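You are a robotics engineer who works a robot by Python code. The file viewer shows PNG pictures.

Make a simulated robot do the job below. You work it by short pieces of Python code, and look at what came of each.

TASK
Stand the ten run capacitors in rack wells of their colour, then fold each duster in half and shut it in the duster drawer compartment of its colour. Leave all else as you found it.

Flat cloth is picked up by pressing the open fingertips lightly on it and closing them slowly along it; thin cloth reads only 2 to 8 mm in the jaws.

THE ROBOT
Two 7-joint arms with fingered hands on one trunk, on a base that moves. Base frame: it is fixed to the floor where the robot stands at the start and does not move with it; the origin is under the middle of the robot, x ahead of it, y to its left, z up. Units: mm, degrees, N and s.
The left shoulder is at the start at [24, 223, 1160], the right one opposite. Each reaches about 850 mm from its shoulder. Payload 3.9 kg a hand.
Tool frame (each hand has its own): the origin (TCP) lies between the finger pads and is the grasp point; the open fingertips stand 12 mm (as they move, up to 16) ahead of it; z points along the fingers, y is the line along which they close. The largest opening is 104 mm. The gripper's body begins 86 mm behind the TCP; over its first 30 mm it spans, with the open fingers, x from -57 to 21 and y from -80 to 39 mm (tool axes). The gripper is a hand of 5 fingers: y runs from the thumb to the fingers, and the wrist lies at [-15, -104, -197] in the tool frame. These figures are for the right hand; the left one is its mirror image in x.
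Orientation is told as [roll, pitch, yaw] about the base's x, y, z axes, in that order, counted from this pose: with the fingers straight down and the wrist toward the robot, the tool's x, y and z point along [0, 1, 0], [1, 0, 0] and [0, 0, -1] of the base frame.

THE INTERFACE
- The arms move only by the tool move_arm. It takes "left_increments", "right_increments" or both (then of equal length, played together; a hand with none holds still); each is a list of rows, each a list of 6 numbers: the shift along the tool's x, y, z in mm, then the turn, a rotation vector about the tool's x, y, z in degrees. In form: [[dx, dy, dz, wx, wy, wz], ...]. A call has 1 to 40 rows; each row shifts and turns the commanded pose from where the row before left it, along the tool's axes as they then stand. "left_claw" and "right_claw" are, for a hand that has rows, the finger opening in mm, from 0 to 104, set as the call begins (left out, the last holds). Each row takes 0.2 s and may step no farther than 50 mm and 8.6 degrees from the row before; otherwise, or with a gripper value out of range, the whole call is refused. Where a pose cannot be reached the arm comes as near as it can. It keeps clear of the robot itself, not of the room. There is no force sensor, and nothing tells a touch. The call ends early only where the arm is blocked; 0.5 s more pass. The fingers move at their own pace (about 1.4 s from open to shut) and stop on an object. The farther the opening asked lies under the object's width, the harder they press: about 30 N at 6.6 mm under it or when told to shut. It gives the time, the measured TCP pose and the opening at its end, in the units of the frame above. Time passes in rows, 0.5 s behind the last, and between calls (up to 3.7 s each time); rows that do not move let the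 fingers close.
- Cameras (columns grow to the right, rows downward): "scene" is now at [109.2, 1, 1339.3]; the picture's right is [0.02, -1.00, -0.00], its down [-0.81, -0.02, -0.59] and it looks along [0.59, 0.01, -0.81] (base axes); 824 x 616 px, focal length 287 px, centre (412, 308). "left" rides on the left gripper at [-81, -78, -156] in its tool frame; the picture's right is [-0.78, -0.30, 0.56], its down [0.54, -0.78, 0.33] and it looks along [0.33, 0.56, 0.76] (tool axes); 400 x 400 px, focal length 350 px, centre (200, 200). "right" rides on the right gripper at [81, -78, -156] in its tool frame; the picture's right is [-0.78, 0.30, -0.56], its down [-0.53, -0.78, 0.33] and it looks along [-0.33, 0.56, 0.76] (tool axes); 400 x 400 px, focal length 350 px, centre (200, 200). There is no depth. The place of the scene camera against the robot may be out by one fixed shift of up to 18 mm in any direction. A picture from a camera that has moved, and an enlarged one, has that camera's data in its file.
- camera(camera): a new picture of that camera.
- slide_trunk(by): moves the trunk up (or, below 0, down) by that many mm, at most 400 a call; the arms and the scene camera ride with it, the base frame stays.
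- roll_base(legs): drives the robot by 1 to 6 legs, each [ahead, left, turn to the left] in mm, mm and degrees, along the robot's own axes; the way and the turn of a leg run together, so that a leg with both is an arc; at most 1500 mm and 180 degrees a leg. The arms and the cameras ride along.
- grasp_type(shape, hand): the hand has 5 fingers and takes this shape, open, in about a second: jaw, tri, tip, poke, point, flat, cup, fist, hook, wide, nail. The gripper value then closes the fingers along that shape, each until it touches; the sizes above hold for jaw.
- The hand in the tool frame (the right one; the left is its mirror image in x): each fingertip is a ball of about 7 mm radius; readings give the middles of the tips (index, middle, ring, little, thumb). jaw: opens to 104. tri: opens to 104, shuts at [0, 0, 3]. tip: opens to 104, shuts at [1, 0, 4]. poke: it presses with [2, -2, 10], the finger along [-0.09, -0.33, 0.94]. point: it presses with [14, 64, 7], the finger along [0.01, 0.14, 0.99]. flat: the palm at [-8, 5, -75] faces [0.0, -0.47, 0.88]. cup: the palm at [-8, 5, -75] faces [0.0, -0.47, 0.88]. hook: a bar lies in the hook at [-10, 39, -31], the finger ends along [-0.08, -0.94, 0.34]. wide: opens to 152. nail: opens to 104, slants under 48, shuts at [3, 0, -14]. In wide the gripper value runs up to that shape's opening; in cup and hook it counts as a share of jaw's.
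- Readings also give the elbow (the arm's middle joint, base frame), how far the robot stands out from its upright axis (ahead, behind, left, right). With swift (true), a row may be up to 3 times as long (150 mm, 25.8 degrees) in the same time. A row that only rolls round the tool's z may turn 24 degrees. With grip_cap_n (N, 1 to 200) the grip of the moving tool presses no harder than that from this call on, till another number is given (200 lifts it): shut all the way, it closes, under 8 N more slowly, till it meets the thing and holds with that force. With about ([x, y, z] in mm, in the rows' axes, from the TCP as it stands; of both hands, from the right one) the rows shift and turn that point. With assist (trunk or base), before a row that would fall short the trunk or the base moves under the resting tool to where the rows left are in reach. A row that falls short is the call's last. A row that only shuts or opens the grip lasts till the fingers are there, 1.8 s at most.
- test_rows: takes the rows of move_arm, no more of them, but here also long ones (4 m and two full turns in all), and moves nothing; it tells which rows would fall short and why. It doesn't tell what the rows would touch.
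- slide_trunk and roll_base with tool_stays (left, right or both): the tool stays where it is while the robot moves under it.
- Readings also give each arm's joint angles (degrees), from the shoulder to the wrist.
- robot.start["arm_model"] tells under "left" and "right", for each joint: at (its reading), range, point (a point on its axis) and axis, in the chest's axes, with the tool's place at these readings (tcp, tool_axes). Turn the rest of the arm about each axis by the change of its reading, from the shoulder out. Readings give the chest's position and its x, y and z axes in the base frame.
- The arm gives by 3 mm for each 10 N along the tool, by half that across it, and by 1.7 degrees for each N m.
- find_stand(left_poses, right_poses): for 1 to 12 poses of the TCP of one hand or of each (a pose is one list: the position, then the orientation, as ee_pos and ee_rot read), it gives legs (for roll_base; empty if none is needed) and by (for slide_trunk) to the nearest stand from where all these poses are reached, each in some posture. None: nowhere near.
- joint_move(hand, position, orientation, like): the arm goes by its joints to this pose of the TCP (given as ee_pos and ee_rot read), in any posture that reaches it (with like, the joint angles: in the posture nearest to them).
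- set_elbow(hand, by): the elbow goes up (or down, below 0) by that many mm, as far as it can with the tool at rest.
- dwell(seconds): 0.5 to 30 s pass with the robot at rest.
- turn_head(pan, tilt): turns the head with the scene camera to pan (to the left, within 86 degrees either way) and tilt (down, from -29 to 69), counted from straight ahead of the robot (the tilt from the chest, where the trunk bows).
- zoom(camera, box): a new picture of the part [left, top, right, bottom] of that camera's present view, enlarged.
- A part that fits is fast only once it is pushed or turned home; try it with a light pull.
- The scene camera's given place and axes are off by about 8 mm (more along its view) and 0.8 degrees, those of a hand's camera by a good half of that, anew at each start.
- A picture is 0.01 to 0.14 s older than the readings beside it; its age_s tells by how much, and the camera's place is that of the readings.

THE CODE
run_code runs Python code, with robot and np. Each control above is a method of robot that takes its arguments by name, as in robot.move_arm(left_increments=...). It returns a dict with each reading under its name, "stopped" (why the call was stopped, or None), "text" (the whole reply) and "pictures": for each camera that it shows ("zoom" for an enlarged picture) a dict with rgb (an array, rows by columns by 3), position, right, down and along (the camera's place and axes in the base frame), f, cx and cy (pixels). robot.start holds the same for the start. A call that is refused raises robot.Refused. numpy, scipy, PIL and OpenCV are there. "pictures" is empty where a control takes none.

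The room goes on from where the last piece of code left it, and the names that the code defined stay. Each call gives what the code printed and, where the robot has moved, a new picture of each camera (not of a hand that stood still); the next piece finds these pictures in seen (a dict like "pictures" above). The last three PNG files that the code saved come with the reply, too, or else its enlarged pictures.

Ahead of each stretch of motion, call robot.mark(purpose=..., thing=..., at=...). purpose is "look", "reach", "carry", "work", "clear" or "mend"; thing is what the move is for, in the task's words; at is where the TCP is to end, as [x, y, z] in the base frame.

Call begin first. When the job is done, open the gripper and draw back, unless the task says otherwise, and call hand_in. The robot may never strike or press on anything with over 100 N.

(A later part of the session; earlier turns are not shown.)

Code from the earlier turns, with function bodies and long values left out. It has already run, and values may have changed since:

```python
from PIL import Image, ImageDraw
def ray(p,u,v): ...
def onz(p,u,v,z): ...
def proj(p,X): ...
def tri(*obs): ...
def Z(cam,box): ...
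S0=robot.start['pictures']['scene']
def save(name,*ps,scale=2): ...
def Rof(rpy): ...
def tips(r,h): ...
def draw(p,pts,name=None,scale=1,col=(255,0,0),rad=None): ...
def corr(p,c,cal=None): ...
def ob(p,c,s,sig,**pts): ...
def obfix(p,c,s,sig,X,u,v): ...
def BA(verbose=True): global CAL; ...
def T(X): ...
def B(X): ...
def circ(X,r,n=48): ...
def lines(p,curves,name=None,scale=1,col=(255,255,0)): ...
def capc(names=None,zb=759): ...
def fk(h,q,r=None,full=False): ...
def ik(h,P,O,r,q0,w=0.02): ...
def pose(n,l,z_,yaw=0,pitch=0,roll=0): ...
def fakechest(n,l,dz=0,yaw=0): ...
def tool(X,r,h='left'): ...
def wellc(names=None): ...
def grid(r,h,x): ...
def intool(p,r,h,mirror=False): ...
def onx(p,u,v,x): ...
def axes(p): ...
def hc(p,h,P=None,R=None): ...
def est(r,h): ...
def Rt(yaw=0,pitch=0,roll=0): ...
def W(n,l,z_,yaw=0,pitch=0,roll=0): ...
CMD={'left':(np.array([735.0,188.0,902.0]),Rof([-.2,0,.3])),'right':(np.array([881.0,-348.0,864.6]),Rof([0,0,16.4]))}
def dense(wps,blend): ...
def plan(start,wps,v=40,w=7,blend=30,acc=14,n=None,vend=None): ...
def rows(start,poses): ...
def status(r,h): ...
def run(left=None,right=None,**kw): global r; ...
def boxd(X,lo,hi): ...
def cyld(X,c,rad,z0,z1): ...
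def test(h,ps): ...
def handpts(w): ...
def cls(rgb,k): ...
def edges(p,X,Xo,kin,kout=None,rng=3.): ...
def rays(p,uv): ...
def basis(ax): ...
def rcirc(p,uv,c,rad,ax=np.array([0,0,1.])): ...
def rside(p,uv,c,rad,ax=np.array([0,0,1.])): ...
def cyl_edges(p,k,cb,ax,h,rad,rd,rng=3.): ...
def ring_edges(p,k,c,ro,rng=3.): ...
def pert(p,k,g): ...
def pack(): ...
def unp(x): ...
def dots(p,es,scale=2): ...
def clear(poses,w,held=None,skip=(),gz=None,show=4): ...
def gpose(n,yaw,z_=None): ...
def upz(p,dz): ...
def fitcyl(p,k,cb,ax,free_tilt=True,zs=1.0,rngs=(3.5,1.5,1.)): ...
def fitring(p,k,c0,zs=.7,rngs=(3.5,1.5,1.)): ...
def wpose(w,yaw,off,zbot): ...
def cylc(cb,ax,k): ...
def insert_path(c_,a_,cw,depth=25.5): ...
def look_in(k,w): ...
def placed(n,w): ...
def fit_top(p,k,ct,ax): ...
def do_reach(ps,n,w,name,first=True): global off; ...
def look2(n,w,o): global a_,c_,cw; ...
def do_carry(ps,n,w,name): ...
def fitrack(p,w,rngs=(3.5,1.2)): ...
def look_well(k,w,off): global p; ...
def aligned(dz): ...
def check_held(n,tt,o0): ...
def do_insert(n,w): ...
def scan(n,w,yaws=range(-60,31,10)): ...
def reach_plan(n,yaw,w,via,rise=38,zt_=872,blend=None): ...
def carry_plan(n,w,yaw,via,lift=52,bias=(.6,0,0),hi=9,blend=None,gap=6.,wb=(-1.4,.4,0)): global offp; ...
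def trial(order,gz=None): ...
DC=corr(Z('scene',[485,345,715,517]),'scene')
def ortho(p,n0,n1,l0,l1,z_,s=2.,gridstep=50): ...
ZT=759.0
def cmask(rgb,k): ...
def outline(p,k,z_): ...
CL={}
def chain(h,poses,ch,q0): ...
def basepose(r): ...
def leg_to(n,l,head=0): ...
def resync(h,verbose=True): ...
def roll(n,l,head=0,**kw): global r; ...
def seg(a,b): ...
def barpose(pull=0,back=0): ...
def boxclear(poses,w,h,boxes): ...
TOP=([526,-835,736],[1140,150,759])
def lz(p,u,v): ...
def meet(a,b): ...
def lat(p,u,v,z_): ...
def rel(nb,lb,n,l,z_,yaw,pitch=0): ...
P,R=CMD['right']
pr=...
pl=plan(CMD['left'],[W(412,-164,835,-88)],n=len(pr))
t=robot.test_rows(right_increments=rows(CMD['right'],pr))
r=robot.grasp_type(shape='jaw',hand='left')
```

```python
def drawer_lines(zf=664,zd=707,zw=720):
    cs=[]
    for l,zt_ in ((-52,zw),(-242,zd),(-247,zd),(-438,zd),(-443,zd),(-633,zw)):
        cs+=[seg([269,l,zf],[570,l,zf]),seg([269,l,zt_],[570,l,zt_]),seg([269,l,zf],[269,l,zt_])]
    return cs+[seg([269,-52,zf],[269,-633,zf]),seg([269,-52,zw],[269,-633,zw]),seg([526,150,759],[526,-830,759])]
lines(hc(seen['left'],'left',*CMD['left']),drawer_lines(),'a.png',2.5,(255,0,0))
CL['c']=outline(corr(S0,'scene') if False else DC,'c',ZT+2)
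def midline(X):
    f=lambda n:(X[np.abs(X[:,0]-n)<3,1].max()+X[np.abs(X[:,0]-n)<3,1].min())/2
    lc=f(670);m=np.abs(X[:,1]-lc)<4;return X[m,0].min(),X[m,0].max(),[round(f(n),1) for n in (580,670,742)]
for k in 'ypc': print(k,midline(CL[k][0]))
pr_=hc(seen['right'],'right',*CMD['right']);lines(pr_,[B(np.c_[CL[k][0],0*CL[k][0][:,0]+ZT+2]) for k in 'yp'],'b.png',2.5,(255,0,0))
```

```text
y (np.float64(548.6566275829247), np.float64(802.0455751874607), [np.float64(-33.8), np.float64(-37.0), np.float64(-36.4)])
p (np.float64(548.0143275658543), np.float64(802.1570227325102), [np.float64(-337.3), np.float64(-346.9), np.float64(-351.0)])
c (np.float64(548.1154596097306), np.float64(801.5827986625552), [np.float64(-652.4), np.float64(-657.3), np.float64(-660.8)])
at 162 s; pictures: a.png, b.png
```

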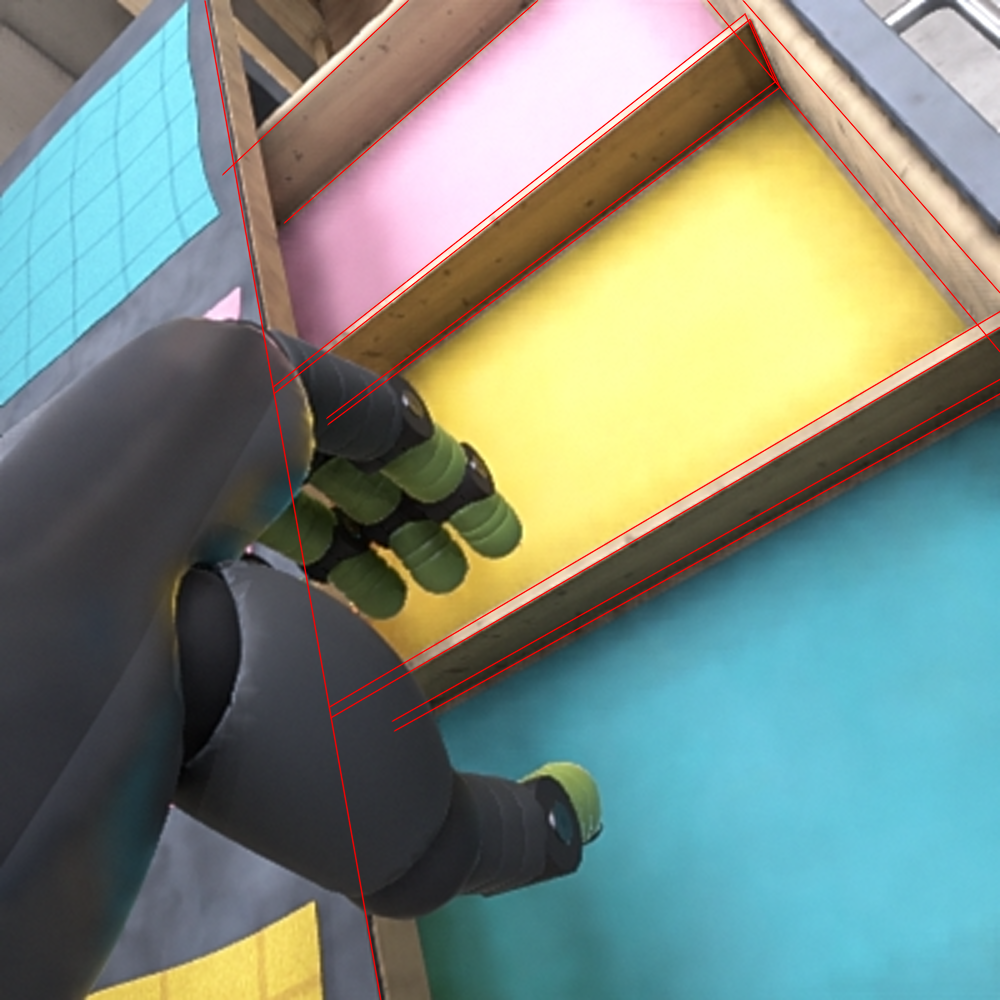

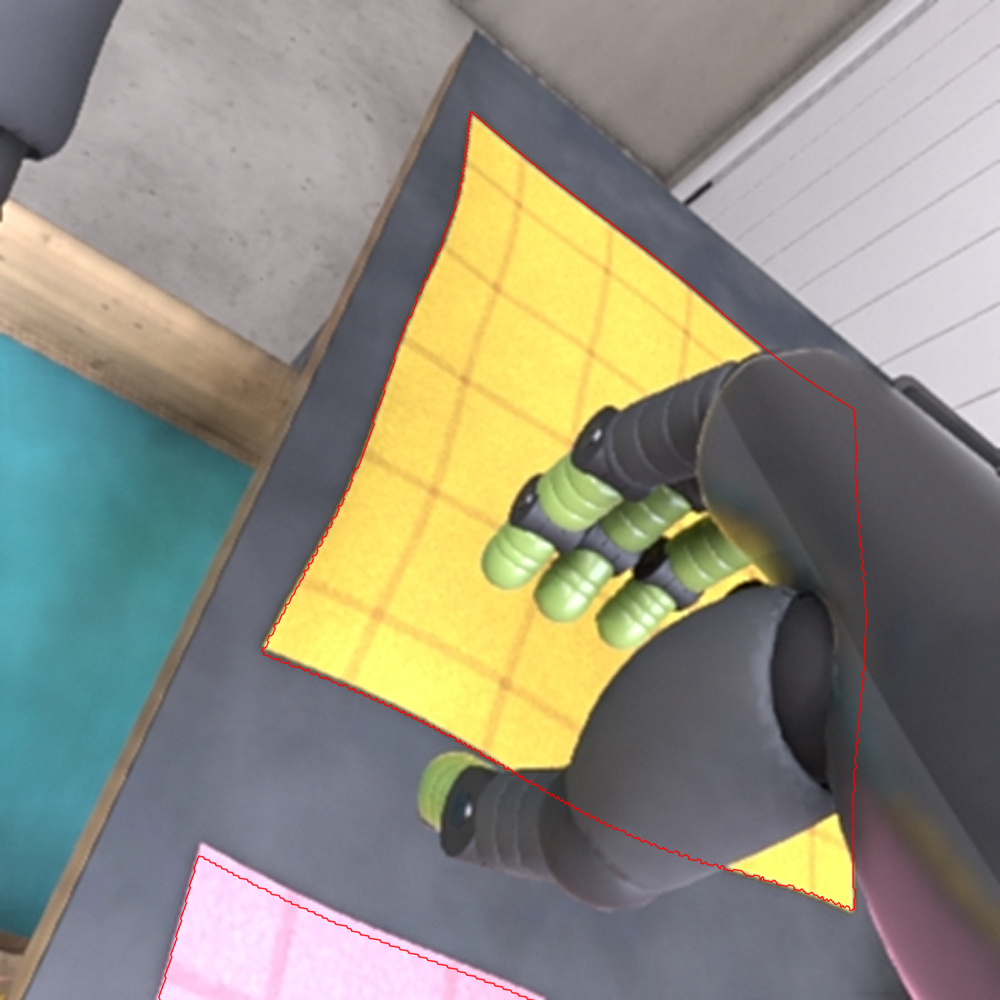

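```python
roll(205,16)
print(r['stands out'])
```

```text
leg [162.5, 128.2, 0.35] base [205.19  12.45   0.  ] -0.04999999999999716 took 2.3 None
left T [572.3 -35.7 836.4] read-cmd [-0.  -1.  -0.2] fk-cmd [-0.6  1.   1.7] rot [ 0.  0. -0.] open 49.7 q [76.0, 26.8, -93.5, 106.7, 77.3, -47.0, -8.4] stopped None t 164.1
right T [739.6 -35.7 835.6] read-cmd [-0.3 -0.8 -0.9] fk-cmd [-0.5  0.8  0.9] rot [-0. -0. -0.] open 39.1 q [59.7, 20.5, -54.1, 70.8, 81.0, -73.7, -49.9] stopped None t 164.1
[600.0, 380.0, 413.0, 403.0]
at 164 s; pictures: scene, right, left
```

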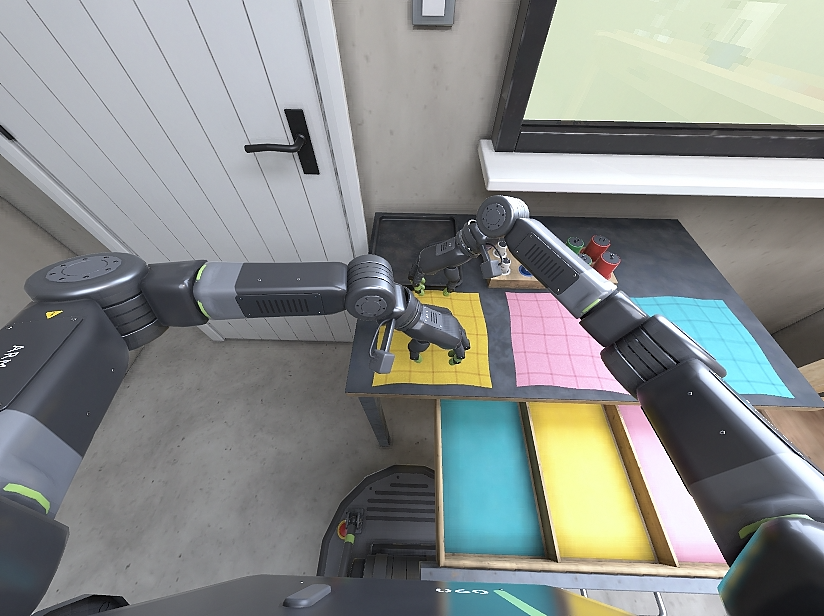

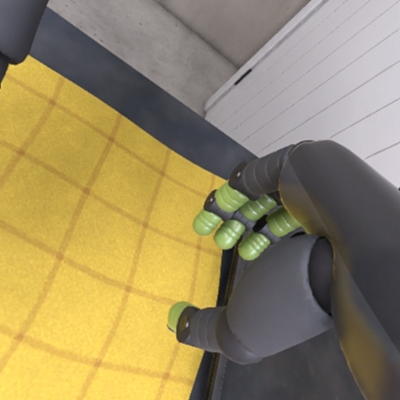

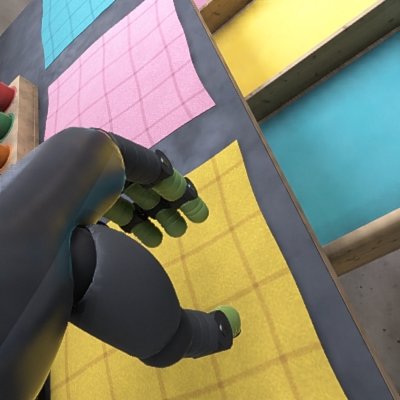

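```python
def both(wl,wr,**kw):
    a=plan(CMD['left'],wl,**kw);b=plan(CMD['right'],wr,**kw);N=max(len(a),len(b));kw['n']=N
    return plan(CMD['left'],wl,**kw),plan(CMD['right'],wr,**kw)
def views(box,name='a.png'):
    Image.fromarray(Z('scene',box)['rgb']).save(name)
ZP=770.
pl,pr=both([W(575,-34,ZP,-89)],[W(738,-36.5,ZP,89)],v=25,acc=10,vend=4);print(len(pl))
t=robot.test_rows(left_increments=rows(CMD['left'],pl),right_increments=rows(CMD['right'],pr));print(t['text'][:200])
run(left=pl,right=pr,left_claw=50,right_claw=50)
print(r['left_fingertips'],r['right_fingertips']);print(tips(r,'left')[:,2],tips(r,'right')[:,2])
views([350,270,520,400])
save('b.png',Z('left',[100,140,320,360]),Z('right',[80,140,300,360]))
```

```text
7
every row is in reach
left fingertips at the last pose, as now bent (base frame): [[564.0, 104.0, 766.0], [580.0, 109.0, 766.0], [595.0, 113.0, 770.0], [611.0, 117.0, 782.0], [549.0, 168.0, 767.0]]
ri
left T [575.1 -34.7 772.4] read-cmd [ 0.1 -0.7  2.4] fk-cmd [-1.3 -1.   3.4] rot [-0.3  0.1 -0.2] open 49.6 q [69.5, 24.9, -95.9, 99.2, 76.5, -42.2, -16.6] stopped None t 165.9
right T [738.1 -35.7 773.5] read-cmd [0.1 0.8 3.5] fk-cmd [-0.4  1.9  3.4] rot [-0.  -0.2  0.1] open 50.1 q [56.1, 17.3, -54.9, 62.0, 81.0, -70.6, -61.2] stopped None t 165.9
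[[-6.2, 31.3, 4.2], [11.3, 31.9, 3.9], [27.4, 33.6, -0.7], [43.8, 35.1, -12.0], [0.5, -31.9, 3.3]] [[6.0, 30.9, 4.0], [-10.9, 31.8, 3.6], [-27.9, 33.4, 0.3], [-42.4, 33.8, -12.8], [0.2, -33.8, 3.6]]
[768.39 768.63 773.18 784.43 768.93] [769.43 769.88 773.24 786.39 769.96]
at 166 s; pictures: scene, right, left, a.png, b.png
```

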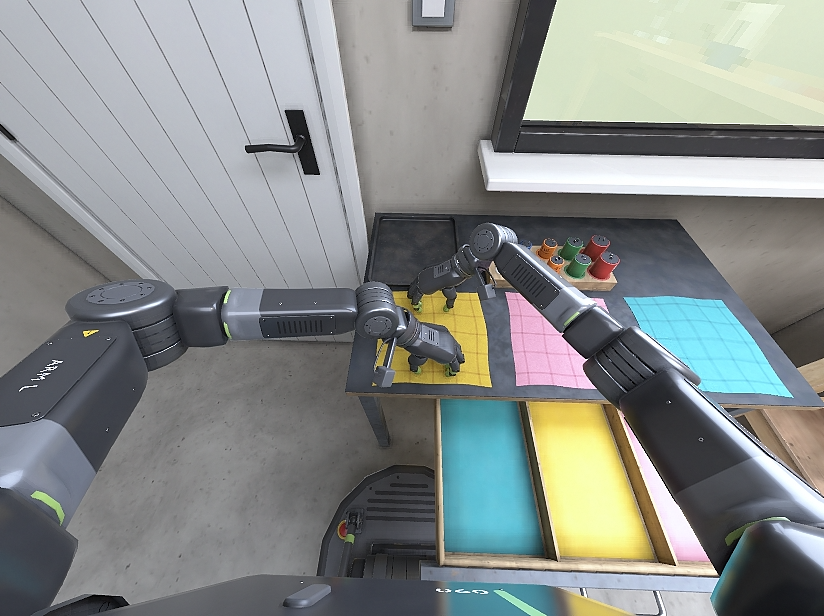

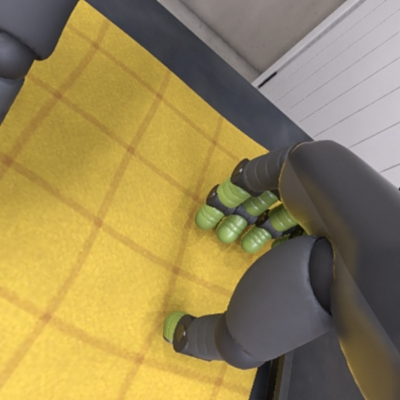

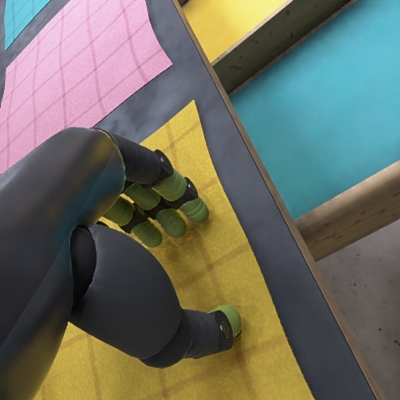

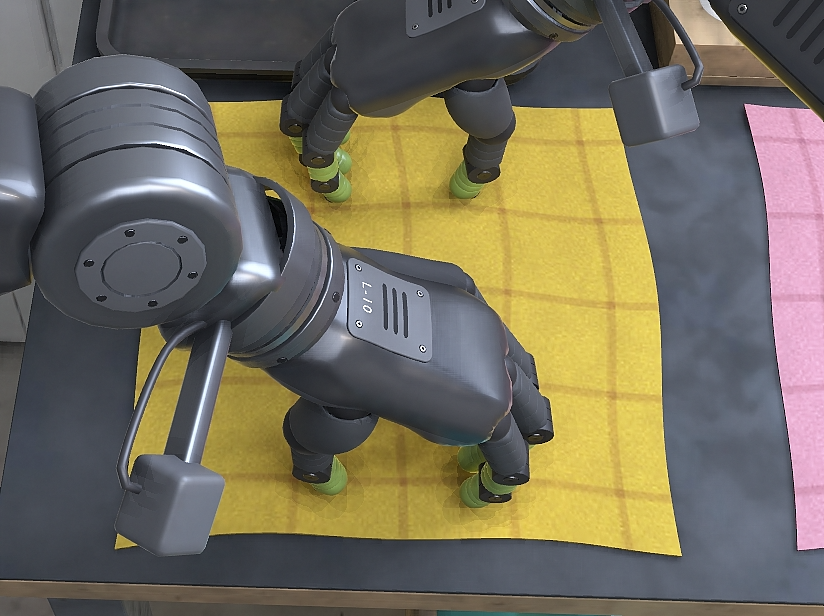

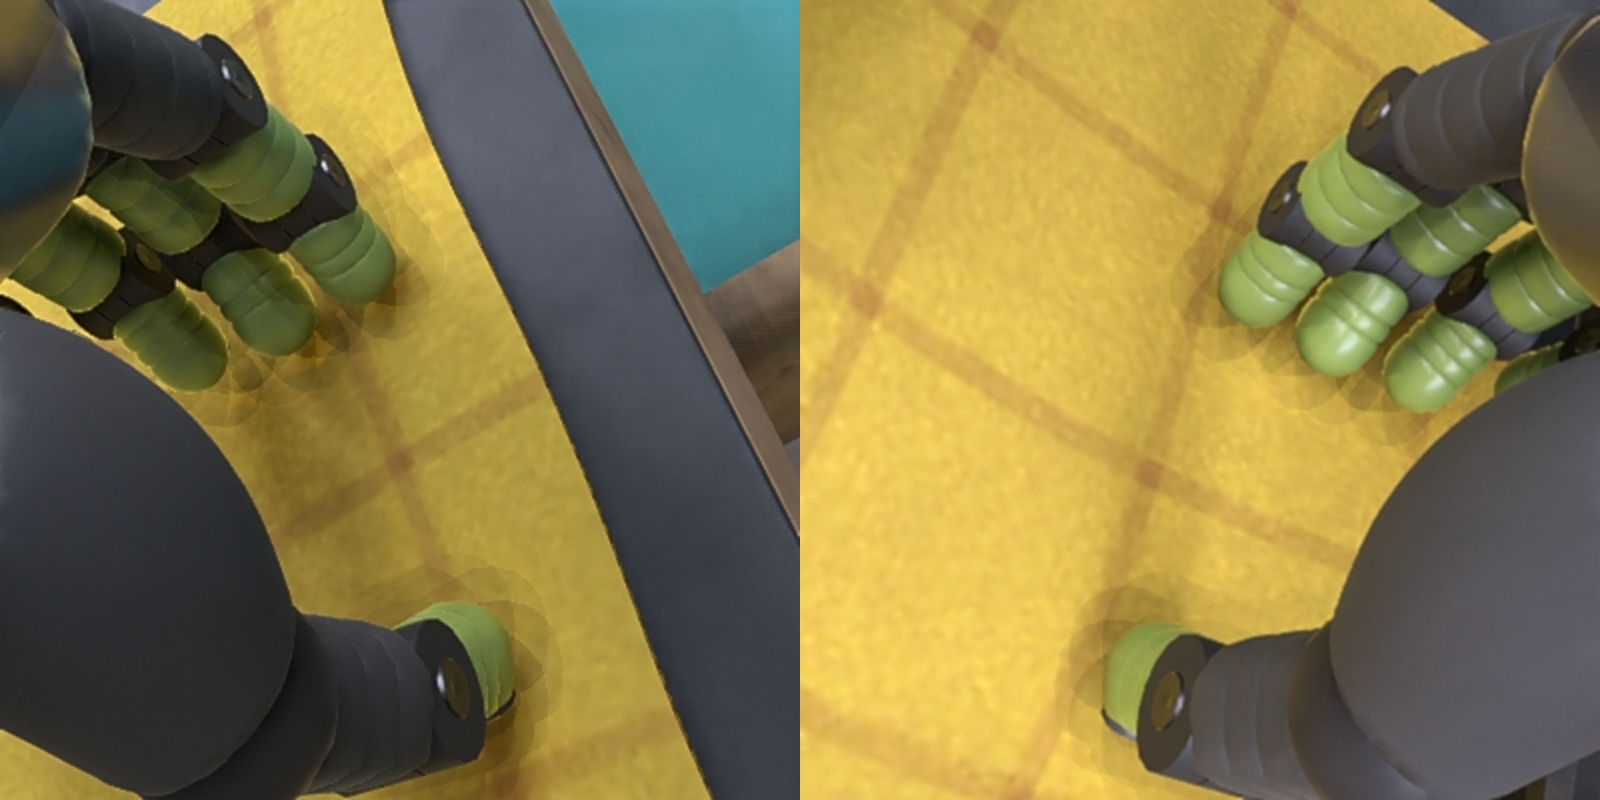

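```python
robot.mark(purpose='work',thing='yellow duster',at=CMD['left'][0].round().tolist())
run(left=[CMD['left']]*2,right=[CMD['right']]*2,left_claw=0,right_claw=0,grip_cap_n=7)
print(r['left_fingertips'],r['right_fingertips'])
views([350,270,520,400])
save('b.png',Z('left',[100,140,320,360]),Z('right',[80,140,300,360]))
```

```text
left T [575.  -34.9 773. ] read-cmd [-0.  -0.9  3. ] fk-cmd [-1.2 -1.1  3.2] rot [-0.4 -0.1 -0. ] open 35.2 q [69.5, 24.9, -95.9, 99.2, 76.5, -42.2, -16.6] stopped None t 166.9
right T [738.8 -33.5 772.4] read-cmd [0.8 3.  2.4] fk-cmd [-0.2  3.2  4. ] rot [ 0.2 -0.3  0.2] open 38.4 q [56.1, 17.2, -54.8, 62.0, 81.1, -70.6, -61.4] stopped None t 166.9
[[-5.9, 30.4, 4.9], [11.7, 20.1, 3.7], [26.9, 20.1, 1.1], [43.5, 23.5, -12.1], [-0.5, -26.9, 2.4]] [[5.8, 22.8, 4.1], [-11.5, 28.1, 3.9], [-27.8, 21.1, -0.1], [-41.9, 25.9, -12.4], [-0.1, -29.1, 3.3]]
at 168 s; pictures: scene, right, left, a.png, b.png
```

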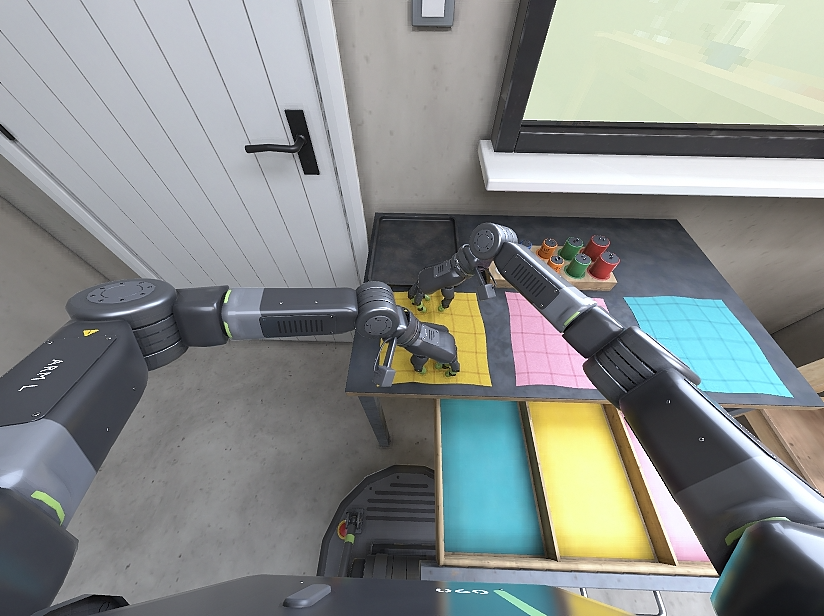

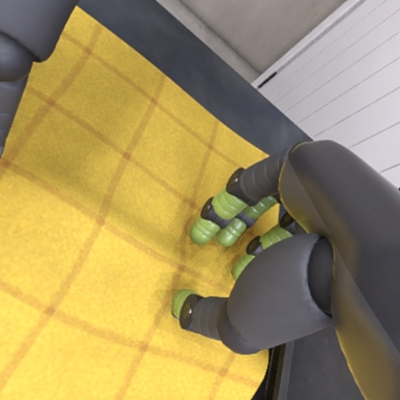

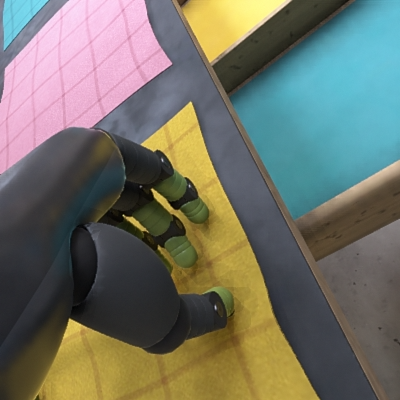

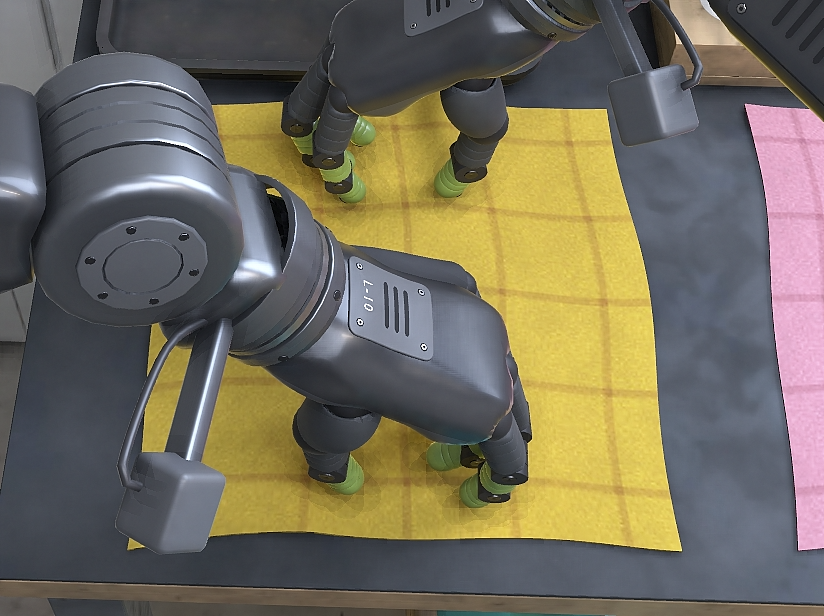

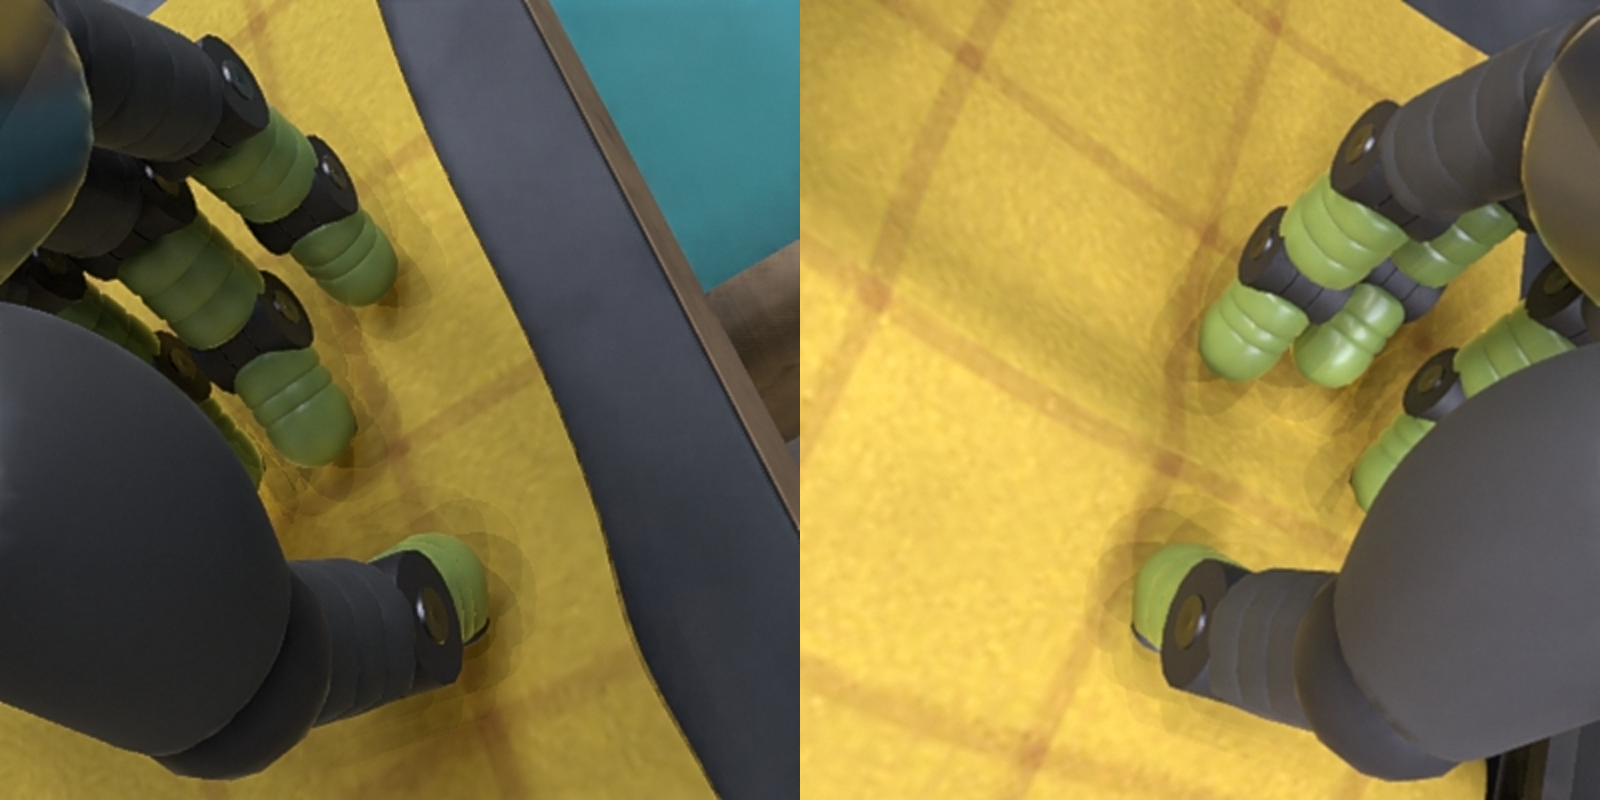

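```python
a_l,a_r=upz(CMD['left'],1),upz(CMD['right'],1)
run(left=[a_l]*4,right=[a_r]*4,left_claw=0,right_claw=0,grip_cap_n=25)
print(r['left_fingertips'],r['right_fingertips'])
views([350,270,520,400])
save('b.png',Z('left',[100,140,320,360]),Z('right',[80,140,300,360]))
```

```text
left T [575.4 -34.4 772.3] read-cmd [ 0.4 -0.4  1.3] fk-cmd [-0.6 -0.1  2.5] rot [ 0.1 -0.1 -0.3] open 4.7 q [69.7, 24.8, -96.0, 99.3, 76.0, -42.5, -16.2] stopped None t 168.9
right T [739.1 -37.7 770.8] read-cmd [ 1.1 -1.2 -0.2] fk-cmd [-0.7  2.   2.1] rot [ 0.2 -0.2  0.1] open 14.5 q [56.0, 17.4, -54.8, 62.1, 81.1, -70.6, -61.3] stopped None t 168.9
[[-5.8, 16.1, 3.4], [9.9, -0.3, 3.2], [26.5, 5.6, -0.4], [43.2, 7.2, -12.3], [-4.6, 5.3, -3.1]] [[5.9, 14.7, 3.1], [-11.4, 14.7, 0.2], [-28.3, 14.8, 0.3], [-42.8, 18.0, -12.5], [1.6, 1.4, -1.3]]
at 169 s; pictures: scene, right, left, a.png, b.png
```

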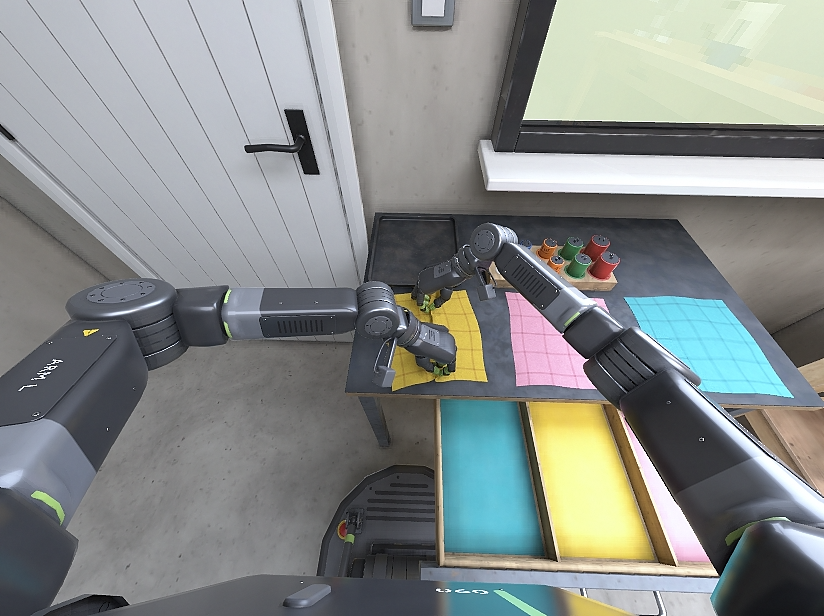

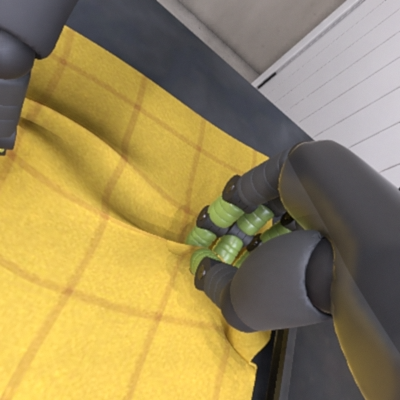

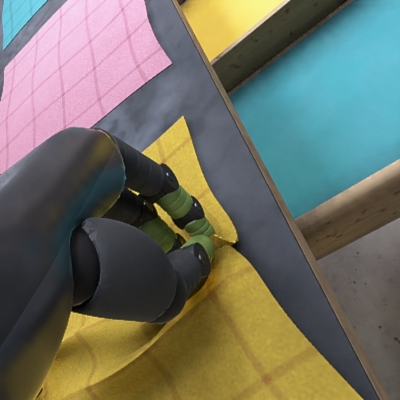

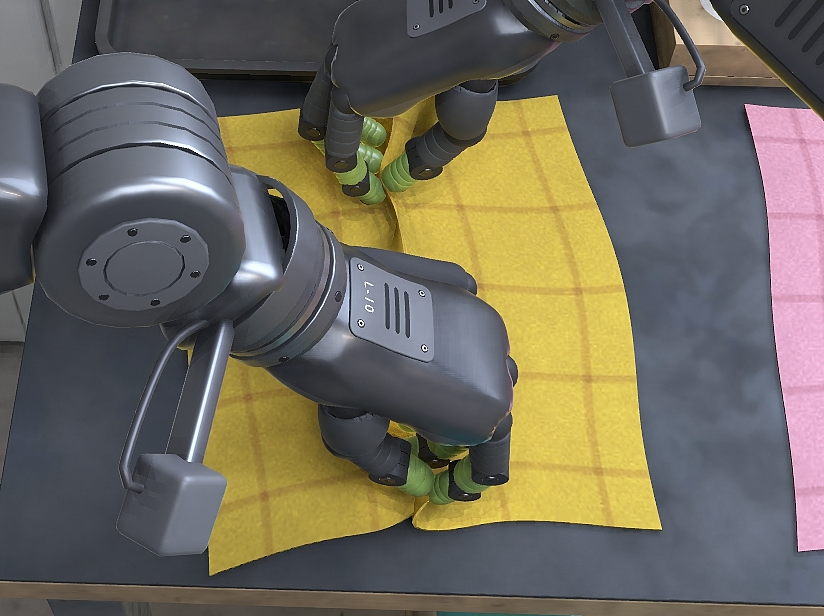

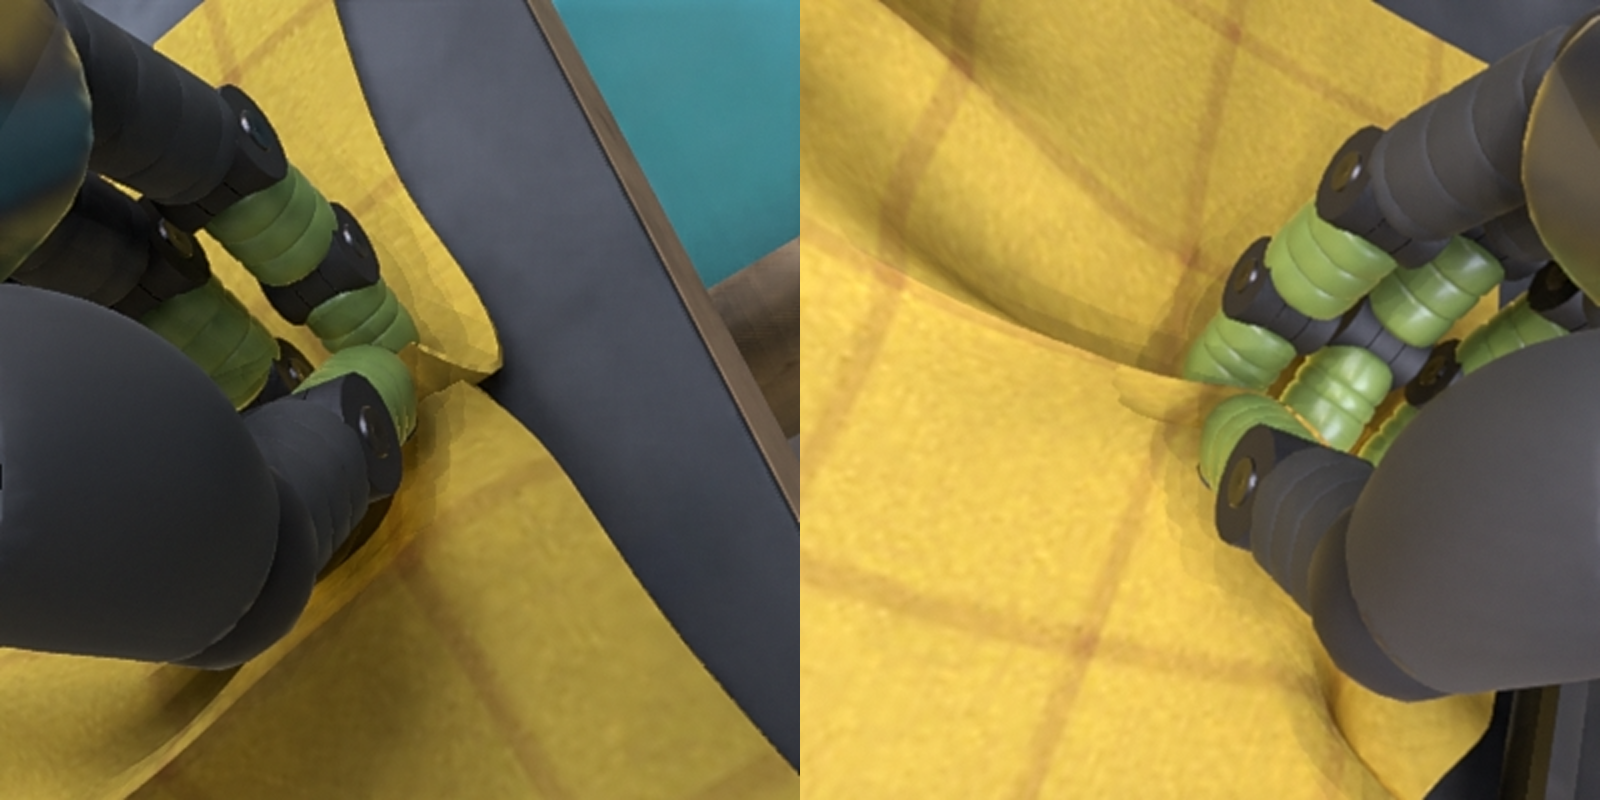

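```python
pl,pr=both([upz(CMD['left'],125)],[upz(CMD['right'],125)],v=16,acc=5);print(len(pl))
robot.mark(purpose='work',thing='yellow duster',at=pl[-1][0].round().tolist())
run(left=pl,right=pr)
print(r['left_fingertips'],r['right_fingertips'])
views([340,240,540,400])
```

```text
11
left T [575.5 -34.3 895.2] read-cmd [ 0.5 -0.3 -0.8] fk-cmd [-1.1 -0.9  0.3] rot [ 0.1  0.1 -0.2] open 2.5 q [81.6, 27.0, -89.1, 108.6, 84.8, -52.7, -9.5] stopped None t 171.8
right T [737.9 -35.3 894.7] read-cmd [-0.1  1.2 -1.3] fk-cmd [-1.6 -0.3 -0.2] rot [-0.2 -0.1  0. ] open 9.1 q [65.1, 20.9, -52.8, 73.1, 84.2, -80.5, -48.7] stopped None t 171.8
[[-5.8, 16.1, 3.4], [12.4, -3.3, 3.5], [27.4, 2.6, 0.0], [42.5, 3.7, -11.7], [-3.8, 5.6, -2.9]] [[8.3, 14.0, 3.5], [-9.9, 14.1, 1.9], [-27.5, 9.8, 0.0], [-42.2, 12.9, -11.9], [1.3, 4.0, -2.3]]
at 173 s; pictures: scene, right, left, a.png
```

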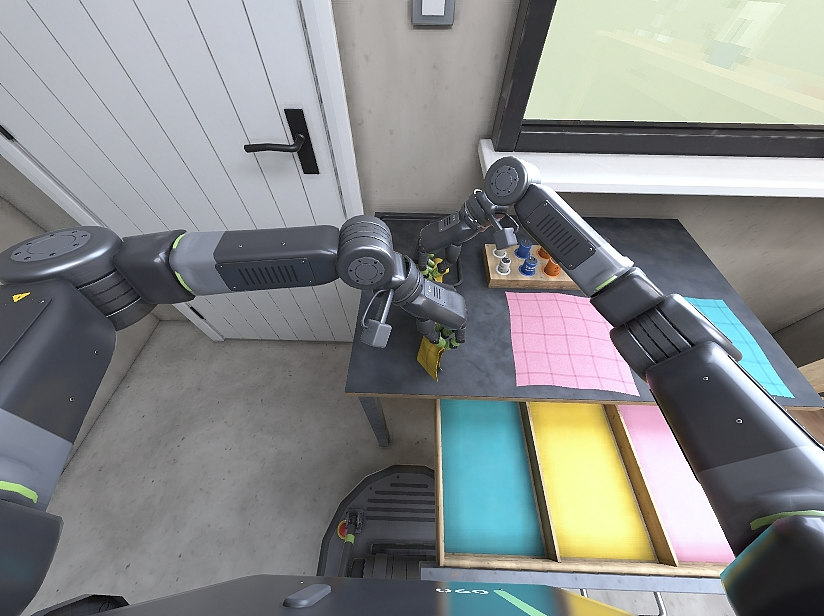

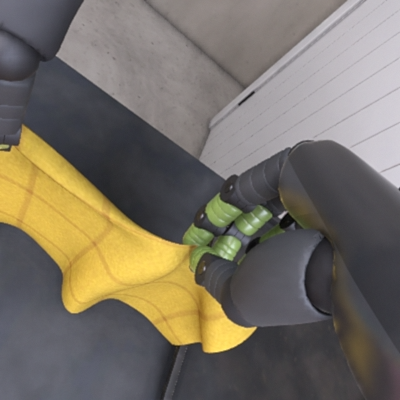

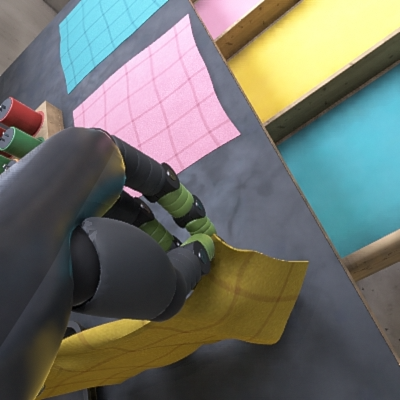

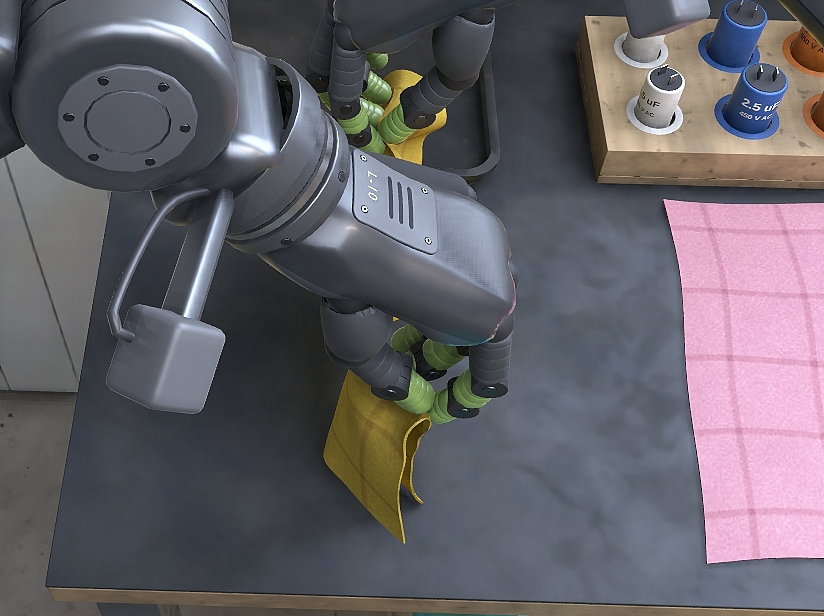

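```python
robot.mark(purpose='carry',thing='yellow duster',at=B([299,-384,682]).round().tolist())
roll(40,-180)
print(r['left_fingertips'],r['right_fingertips'])
views([340,240,540,400])
```

```text
leg [-165.1, -192.4, 0.05] base [  38.41 -179.72    0.  ] -0.04999999999999716 took 3.8 None
left T [ 408.1 -227.1  896.5] read-cmd [ 0.6 -0.5  1. ] fk-cmd [-1.2  0.5  0.5] rot [ 0. -0.  0.] open 2.5 q [81.6, 27.0, -89.1, 108.7, 84.8, -52.8, -9.4] stopped None t 175.6
right T [ 570.1 -228.7  895.1] read-cmd [ 0.1 -0.4 -0.4] fk-cmd [-0.9  0.4  0.4] rot [-0. -0.  0.] open 9.1 q [65.1, 20.9, -52.8, 73.2, 84.2, -80.5, -48.7] stopped None t 175.6
[[-5.8, 16.1, 3.4], [12.4, -3.3, 3.5], [27.4, 2.6, 0.0], [42.5, 3.7, -11.7], [-3.8, 5.6, -2.9]] [[8.3, 14.0, 3.5], [-9.9, 14.1, 1.9], [-27.5, 9.8, 0.0], [-42.2, 12.9, -11.9], [1.3, 4.0, -2.3]]
at 176 s; pictures: scene, right, left, a.png
```

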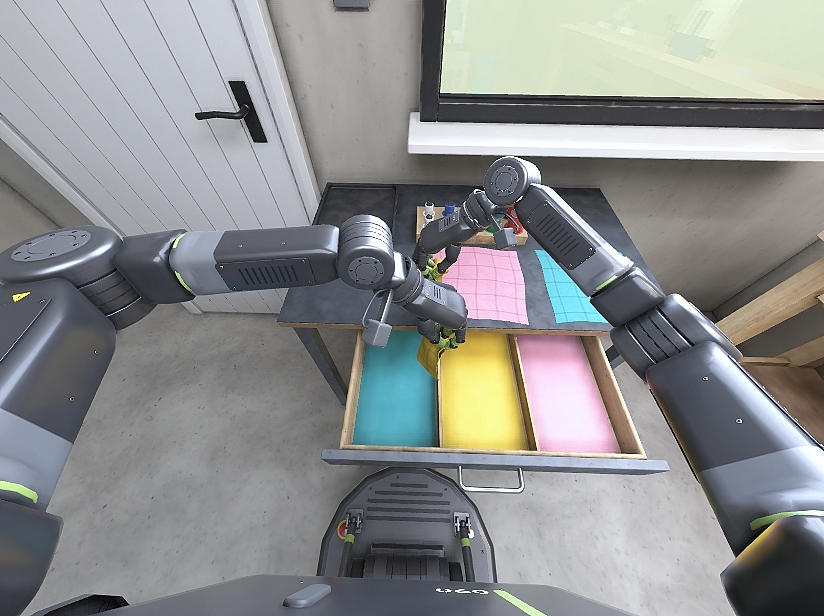

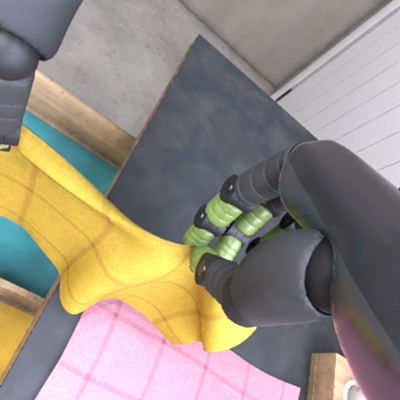

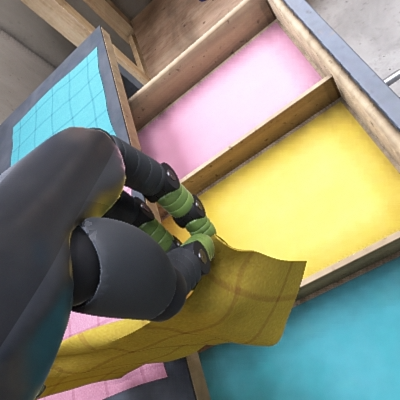

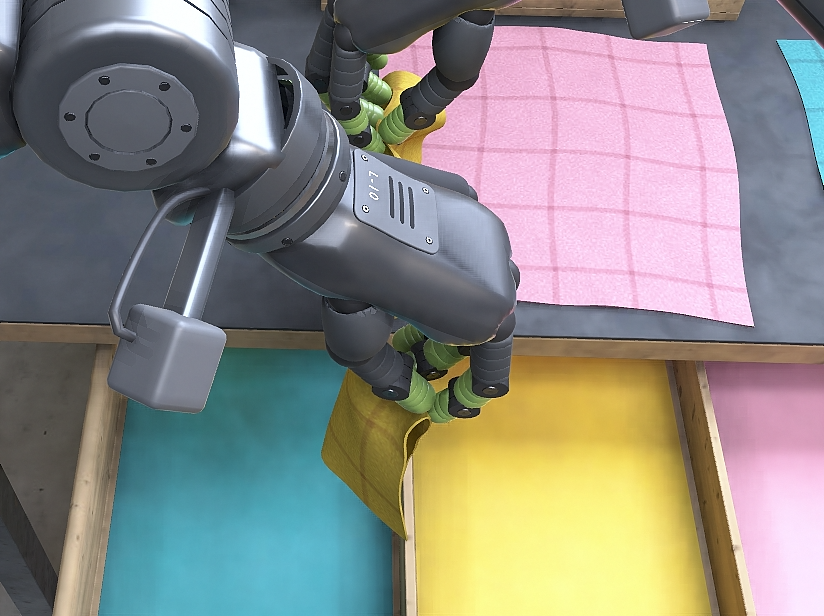

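```python
sz=corr(Z('scene',[340,240,540,400]),'scene');lc=hc(seen['left'],'left',*CMD['left'])
for a_,b_ in (((404,538),(305,262)),((322,455),(275,345))):
    X,e=tri((sz,*a_),(lc,*b_));print(T(X),e)
SP=T(CMD['right'][0]-CMD['left'][0]);print(SP)
DB=dict(top=TOP,front=([241,-672,652],[269,-12,733]),wl=([269,-52,652],[600,-42,720]),d1=([269,-247,652],[600,-242,707]),d2=([269,-443,652],[600,-438,707]),wr=([269,-643,652],[600,-633,720]),floor=([269,-643,652],[600,-42,664]))
def pair(pts,sp=None,**kw):
    sp=SP if sp is None else sp
    return both([(B(p),CMD['left'][1]) for p in pts],[(B(np.array(p)+sp),CMD['right'][1]) for p in pts],**kw)
def check2(pl,pr,w=4):
    print(len(pl),'L',boxclear(pl,w,'left',DB));print('  R',boxclear(pr,w,'right',DB))
    t=robot.test_rows(left_increments=rows(CMD['left'],pl),right_increments=rows(CMD['right'],pr));print(t['text'].split('left fingertips')[0])
pl,pr=pair([(302,-225,885),(302,-228,800),(302,-280,765),(301,-340,715),(299,-382,682)],sp=np.array([162,0,0]),v=24,acc=7,vend=4,blend=40)
check2(pl,pr)
```

```text
[ 376.37 -232.55  801.23] [0.7, 0.7]
[ 421.22 -190.03  802.1 ] [0.4, 0.4]
[162.63  -1.64  -0.01]
20 L {'top': (168.2, 0, 19), 'front': (11.2, 19, 7), 'wl': (182.9, 8, 29), 'd1': (49.9, 11, 31), 'd2': (17.1, 19, 15), 'wr': (199.9, 19, 40), 'floor': (7.5, 19, 9)}
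  R {'top': (10.9, 19, 36), 'front': (124.6, 19, 62), 'wl': (179.1, 8, 17), 'd1': (50.0, 11, 9), 'd2': (21.2, 19, 26), 'wr': (162.1, 19, 61), 'floor': (7.5, 19, 9)}
every row is in reach
at 177 s; pictures: scene, 259_zoom.png
```

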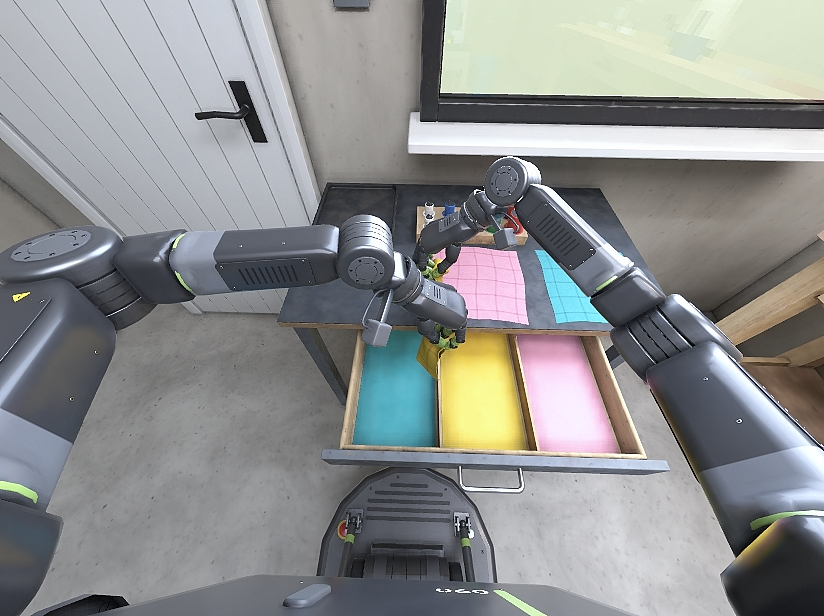

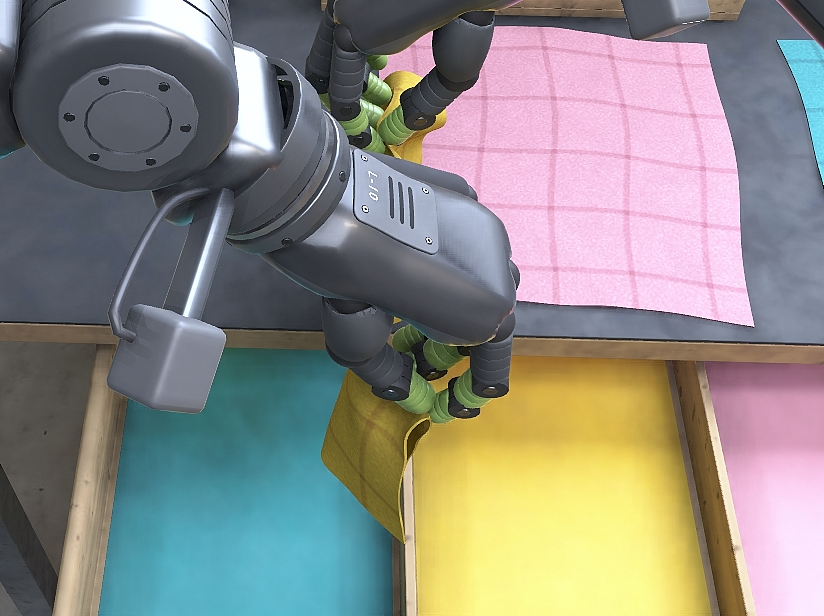

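```python
pl,pr=pair([(304,-220,885),(304,-220,778),(304,-285,745),(304,-340,706),(303,-380,682)],sp=np.array([160,0,0]),v=24,acc=7,vend=4,blend=40)
check2(pl,pr)
run(left=pl,right=pr)
print(r['left_fingertips'],r['right_fingertips'])
views([400,310,600,470])
```

```text
20 L {'top': (168.3, 0, 19), 'front': (15.2, 19, 7), 'wl': (168.6, 8, 29), 'd1': (36.3, 11, 31), 'd2': (19.0, 19, 14), 'wr': (201.9, 19, 40), 'floor': (7.5, 19, 9)}
  R {'top': (9.0, 19, 36), 'front': (126.0, 19, 62), 'wl': (164.1, 9, 16), 'd1': (36.4, 11, 9), 'd2': (23.0, 19, 26), 'wr': (163.5, 19, 61), 'floor': (7.5, 19, 9)}
every row is in reach

left T [ 303.9 -380.8  682.3] read-cmd [ 0.9 -0.8  0.3] fk-cmd [-0.8  1.   2.9] rot [-0.   0.1  0. ] open 2.5 q [55.8, -1.1, -102.4, 84.3, 49.1, -40.6, 6.9] stopped None t 181.8
right T [ 464.3 -378.   681.9] read-cmd [ 1.3  2.  -0.1] fk-cmd [-0.2  2.5  2.1] rot [0.1 0.  0. ] open 9.0 q [36.2, 41.9, -52.2, 80.6, 88.3, -62.9, -72.8] stopped None t 181.8
[[-5.6, 16.7, 3.9], [10.6, -3.5, 2.5], [27.4, 2.6, 0.0], [42.5, 3.7, -11.7], [-3.8, 5.6, -2.9]] [[8.3, 14.0, 3.5], [-9.9, 14.1, 1.9], [-27.5, 9.8, 0.0], [-42.2, 12.9, -11.9], [1.3, 4.0, -2.3]]
at 182 s; pictures: scene, right, left, a.png
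```

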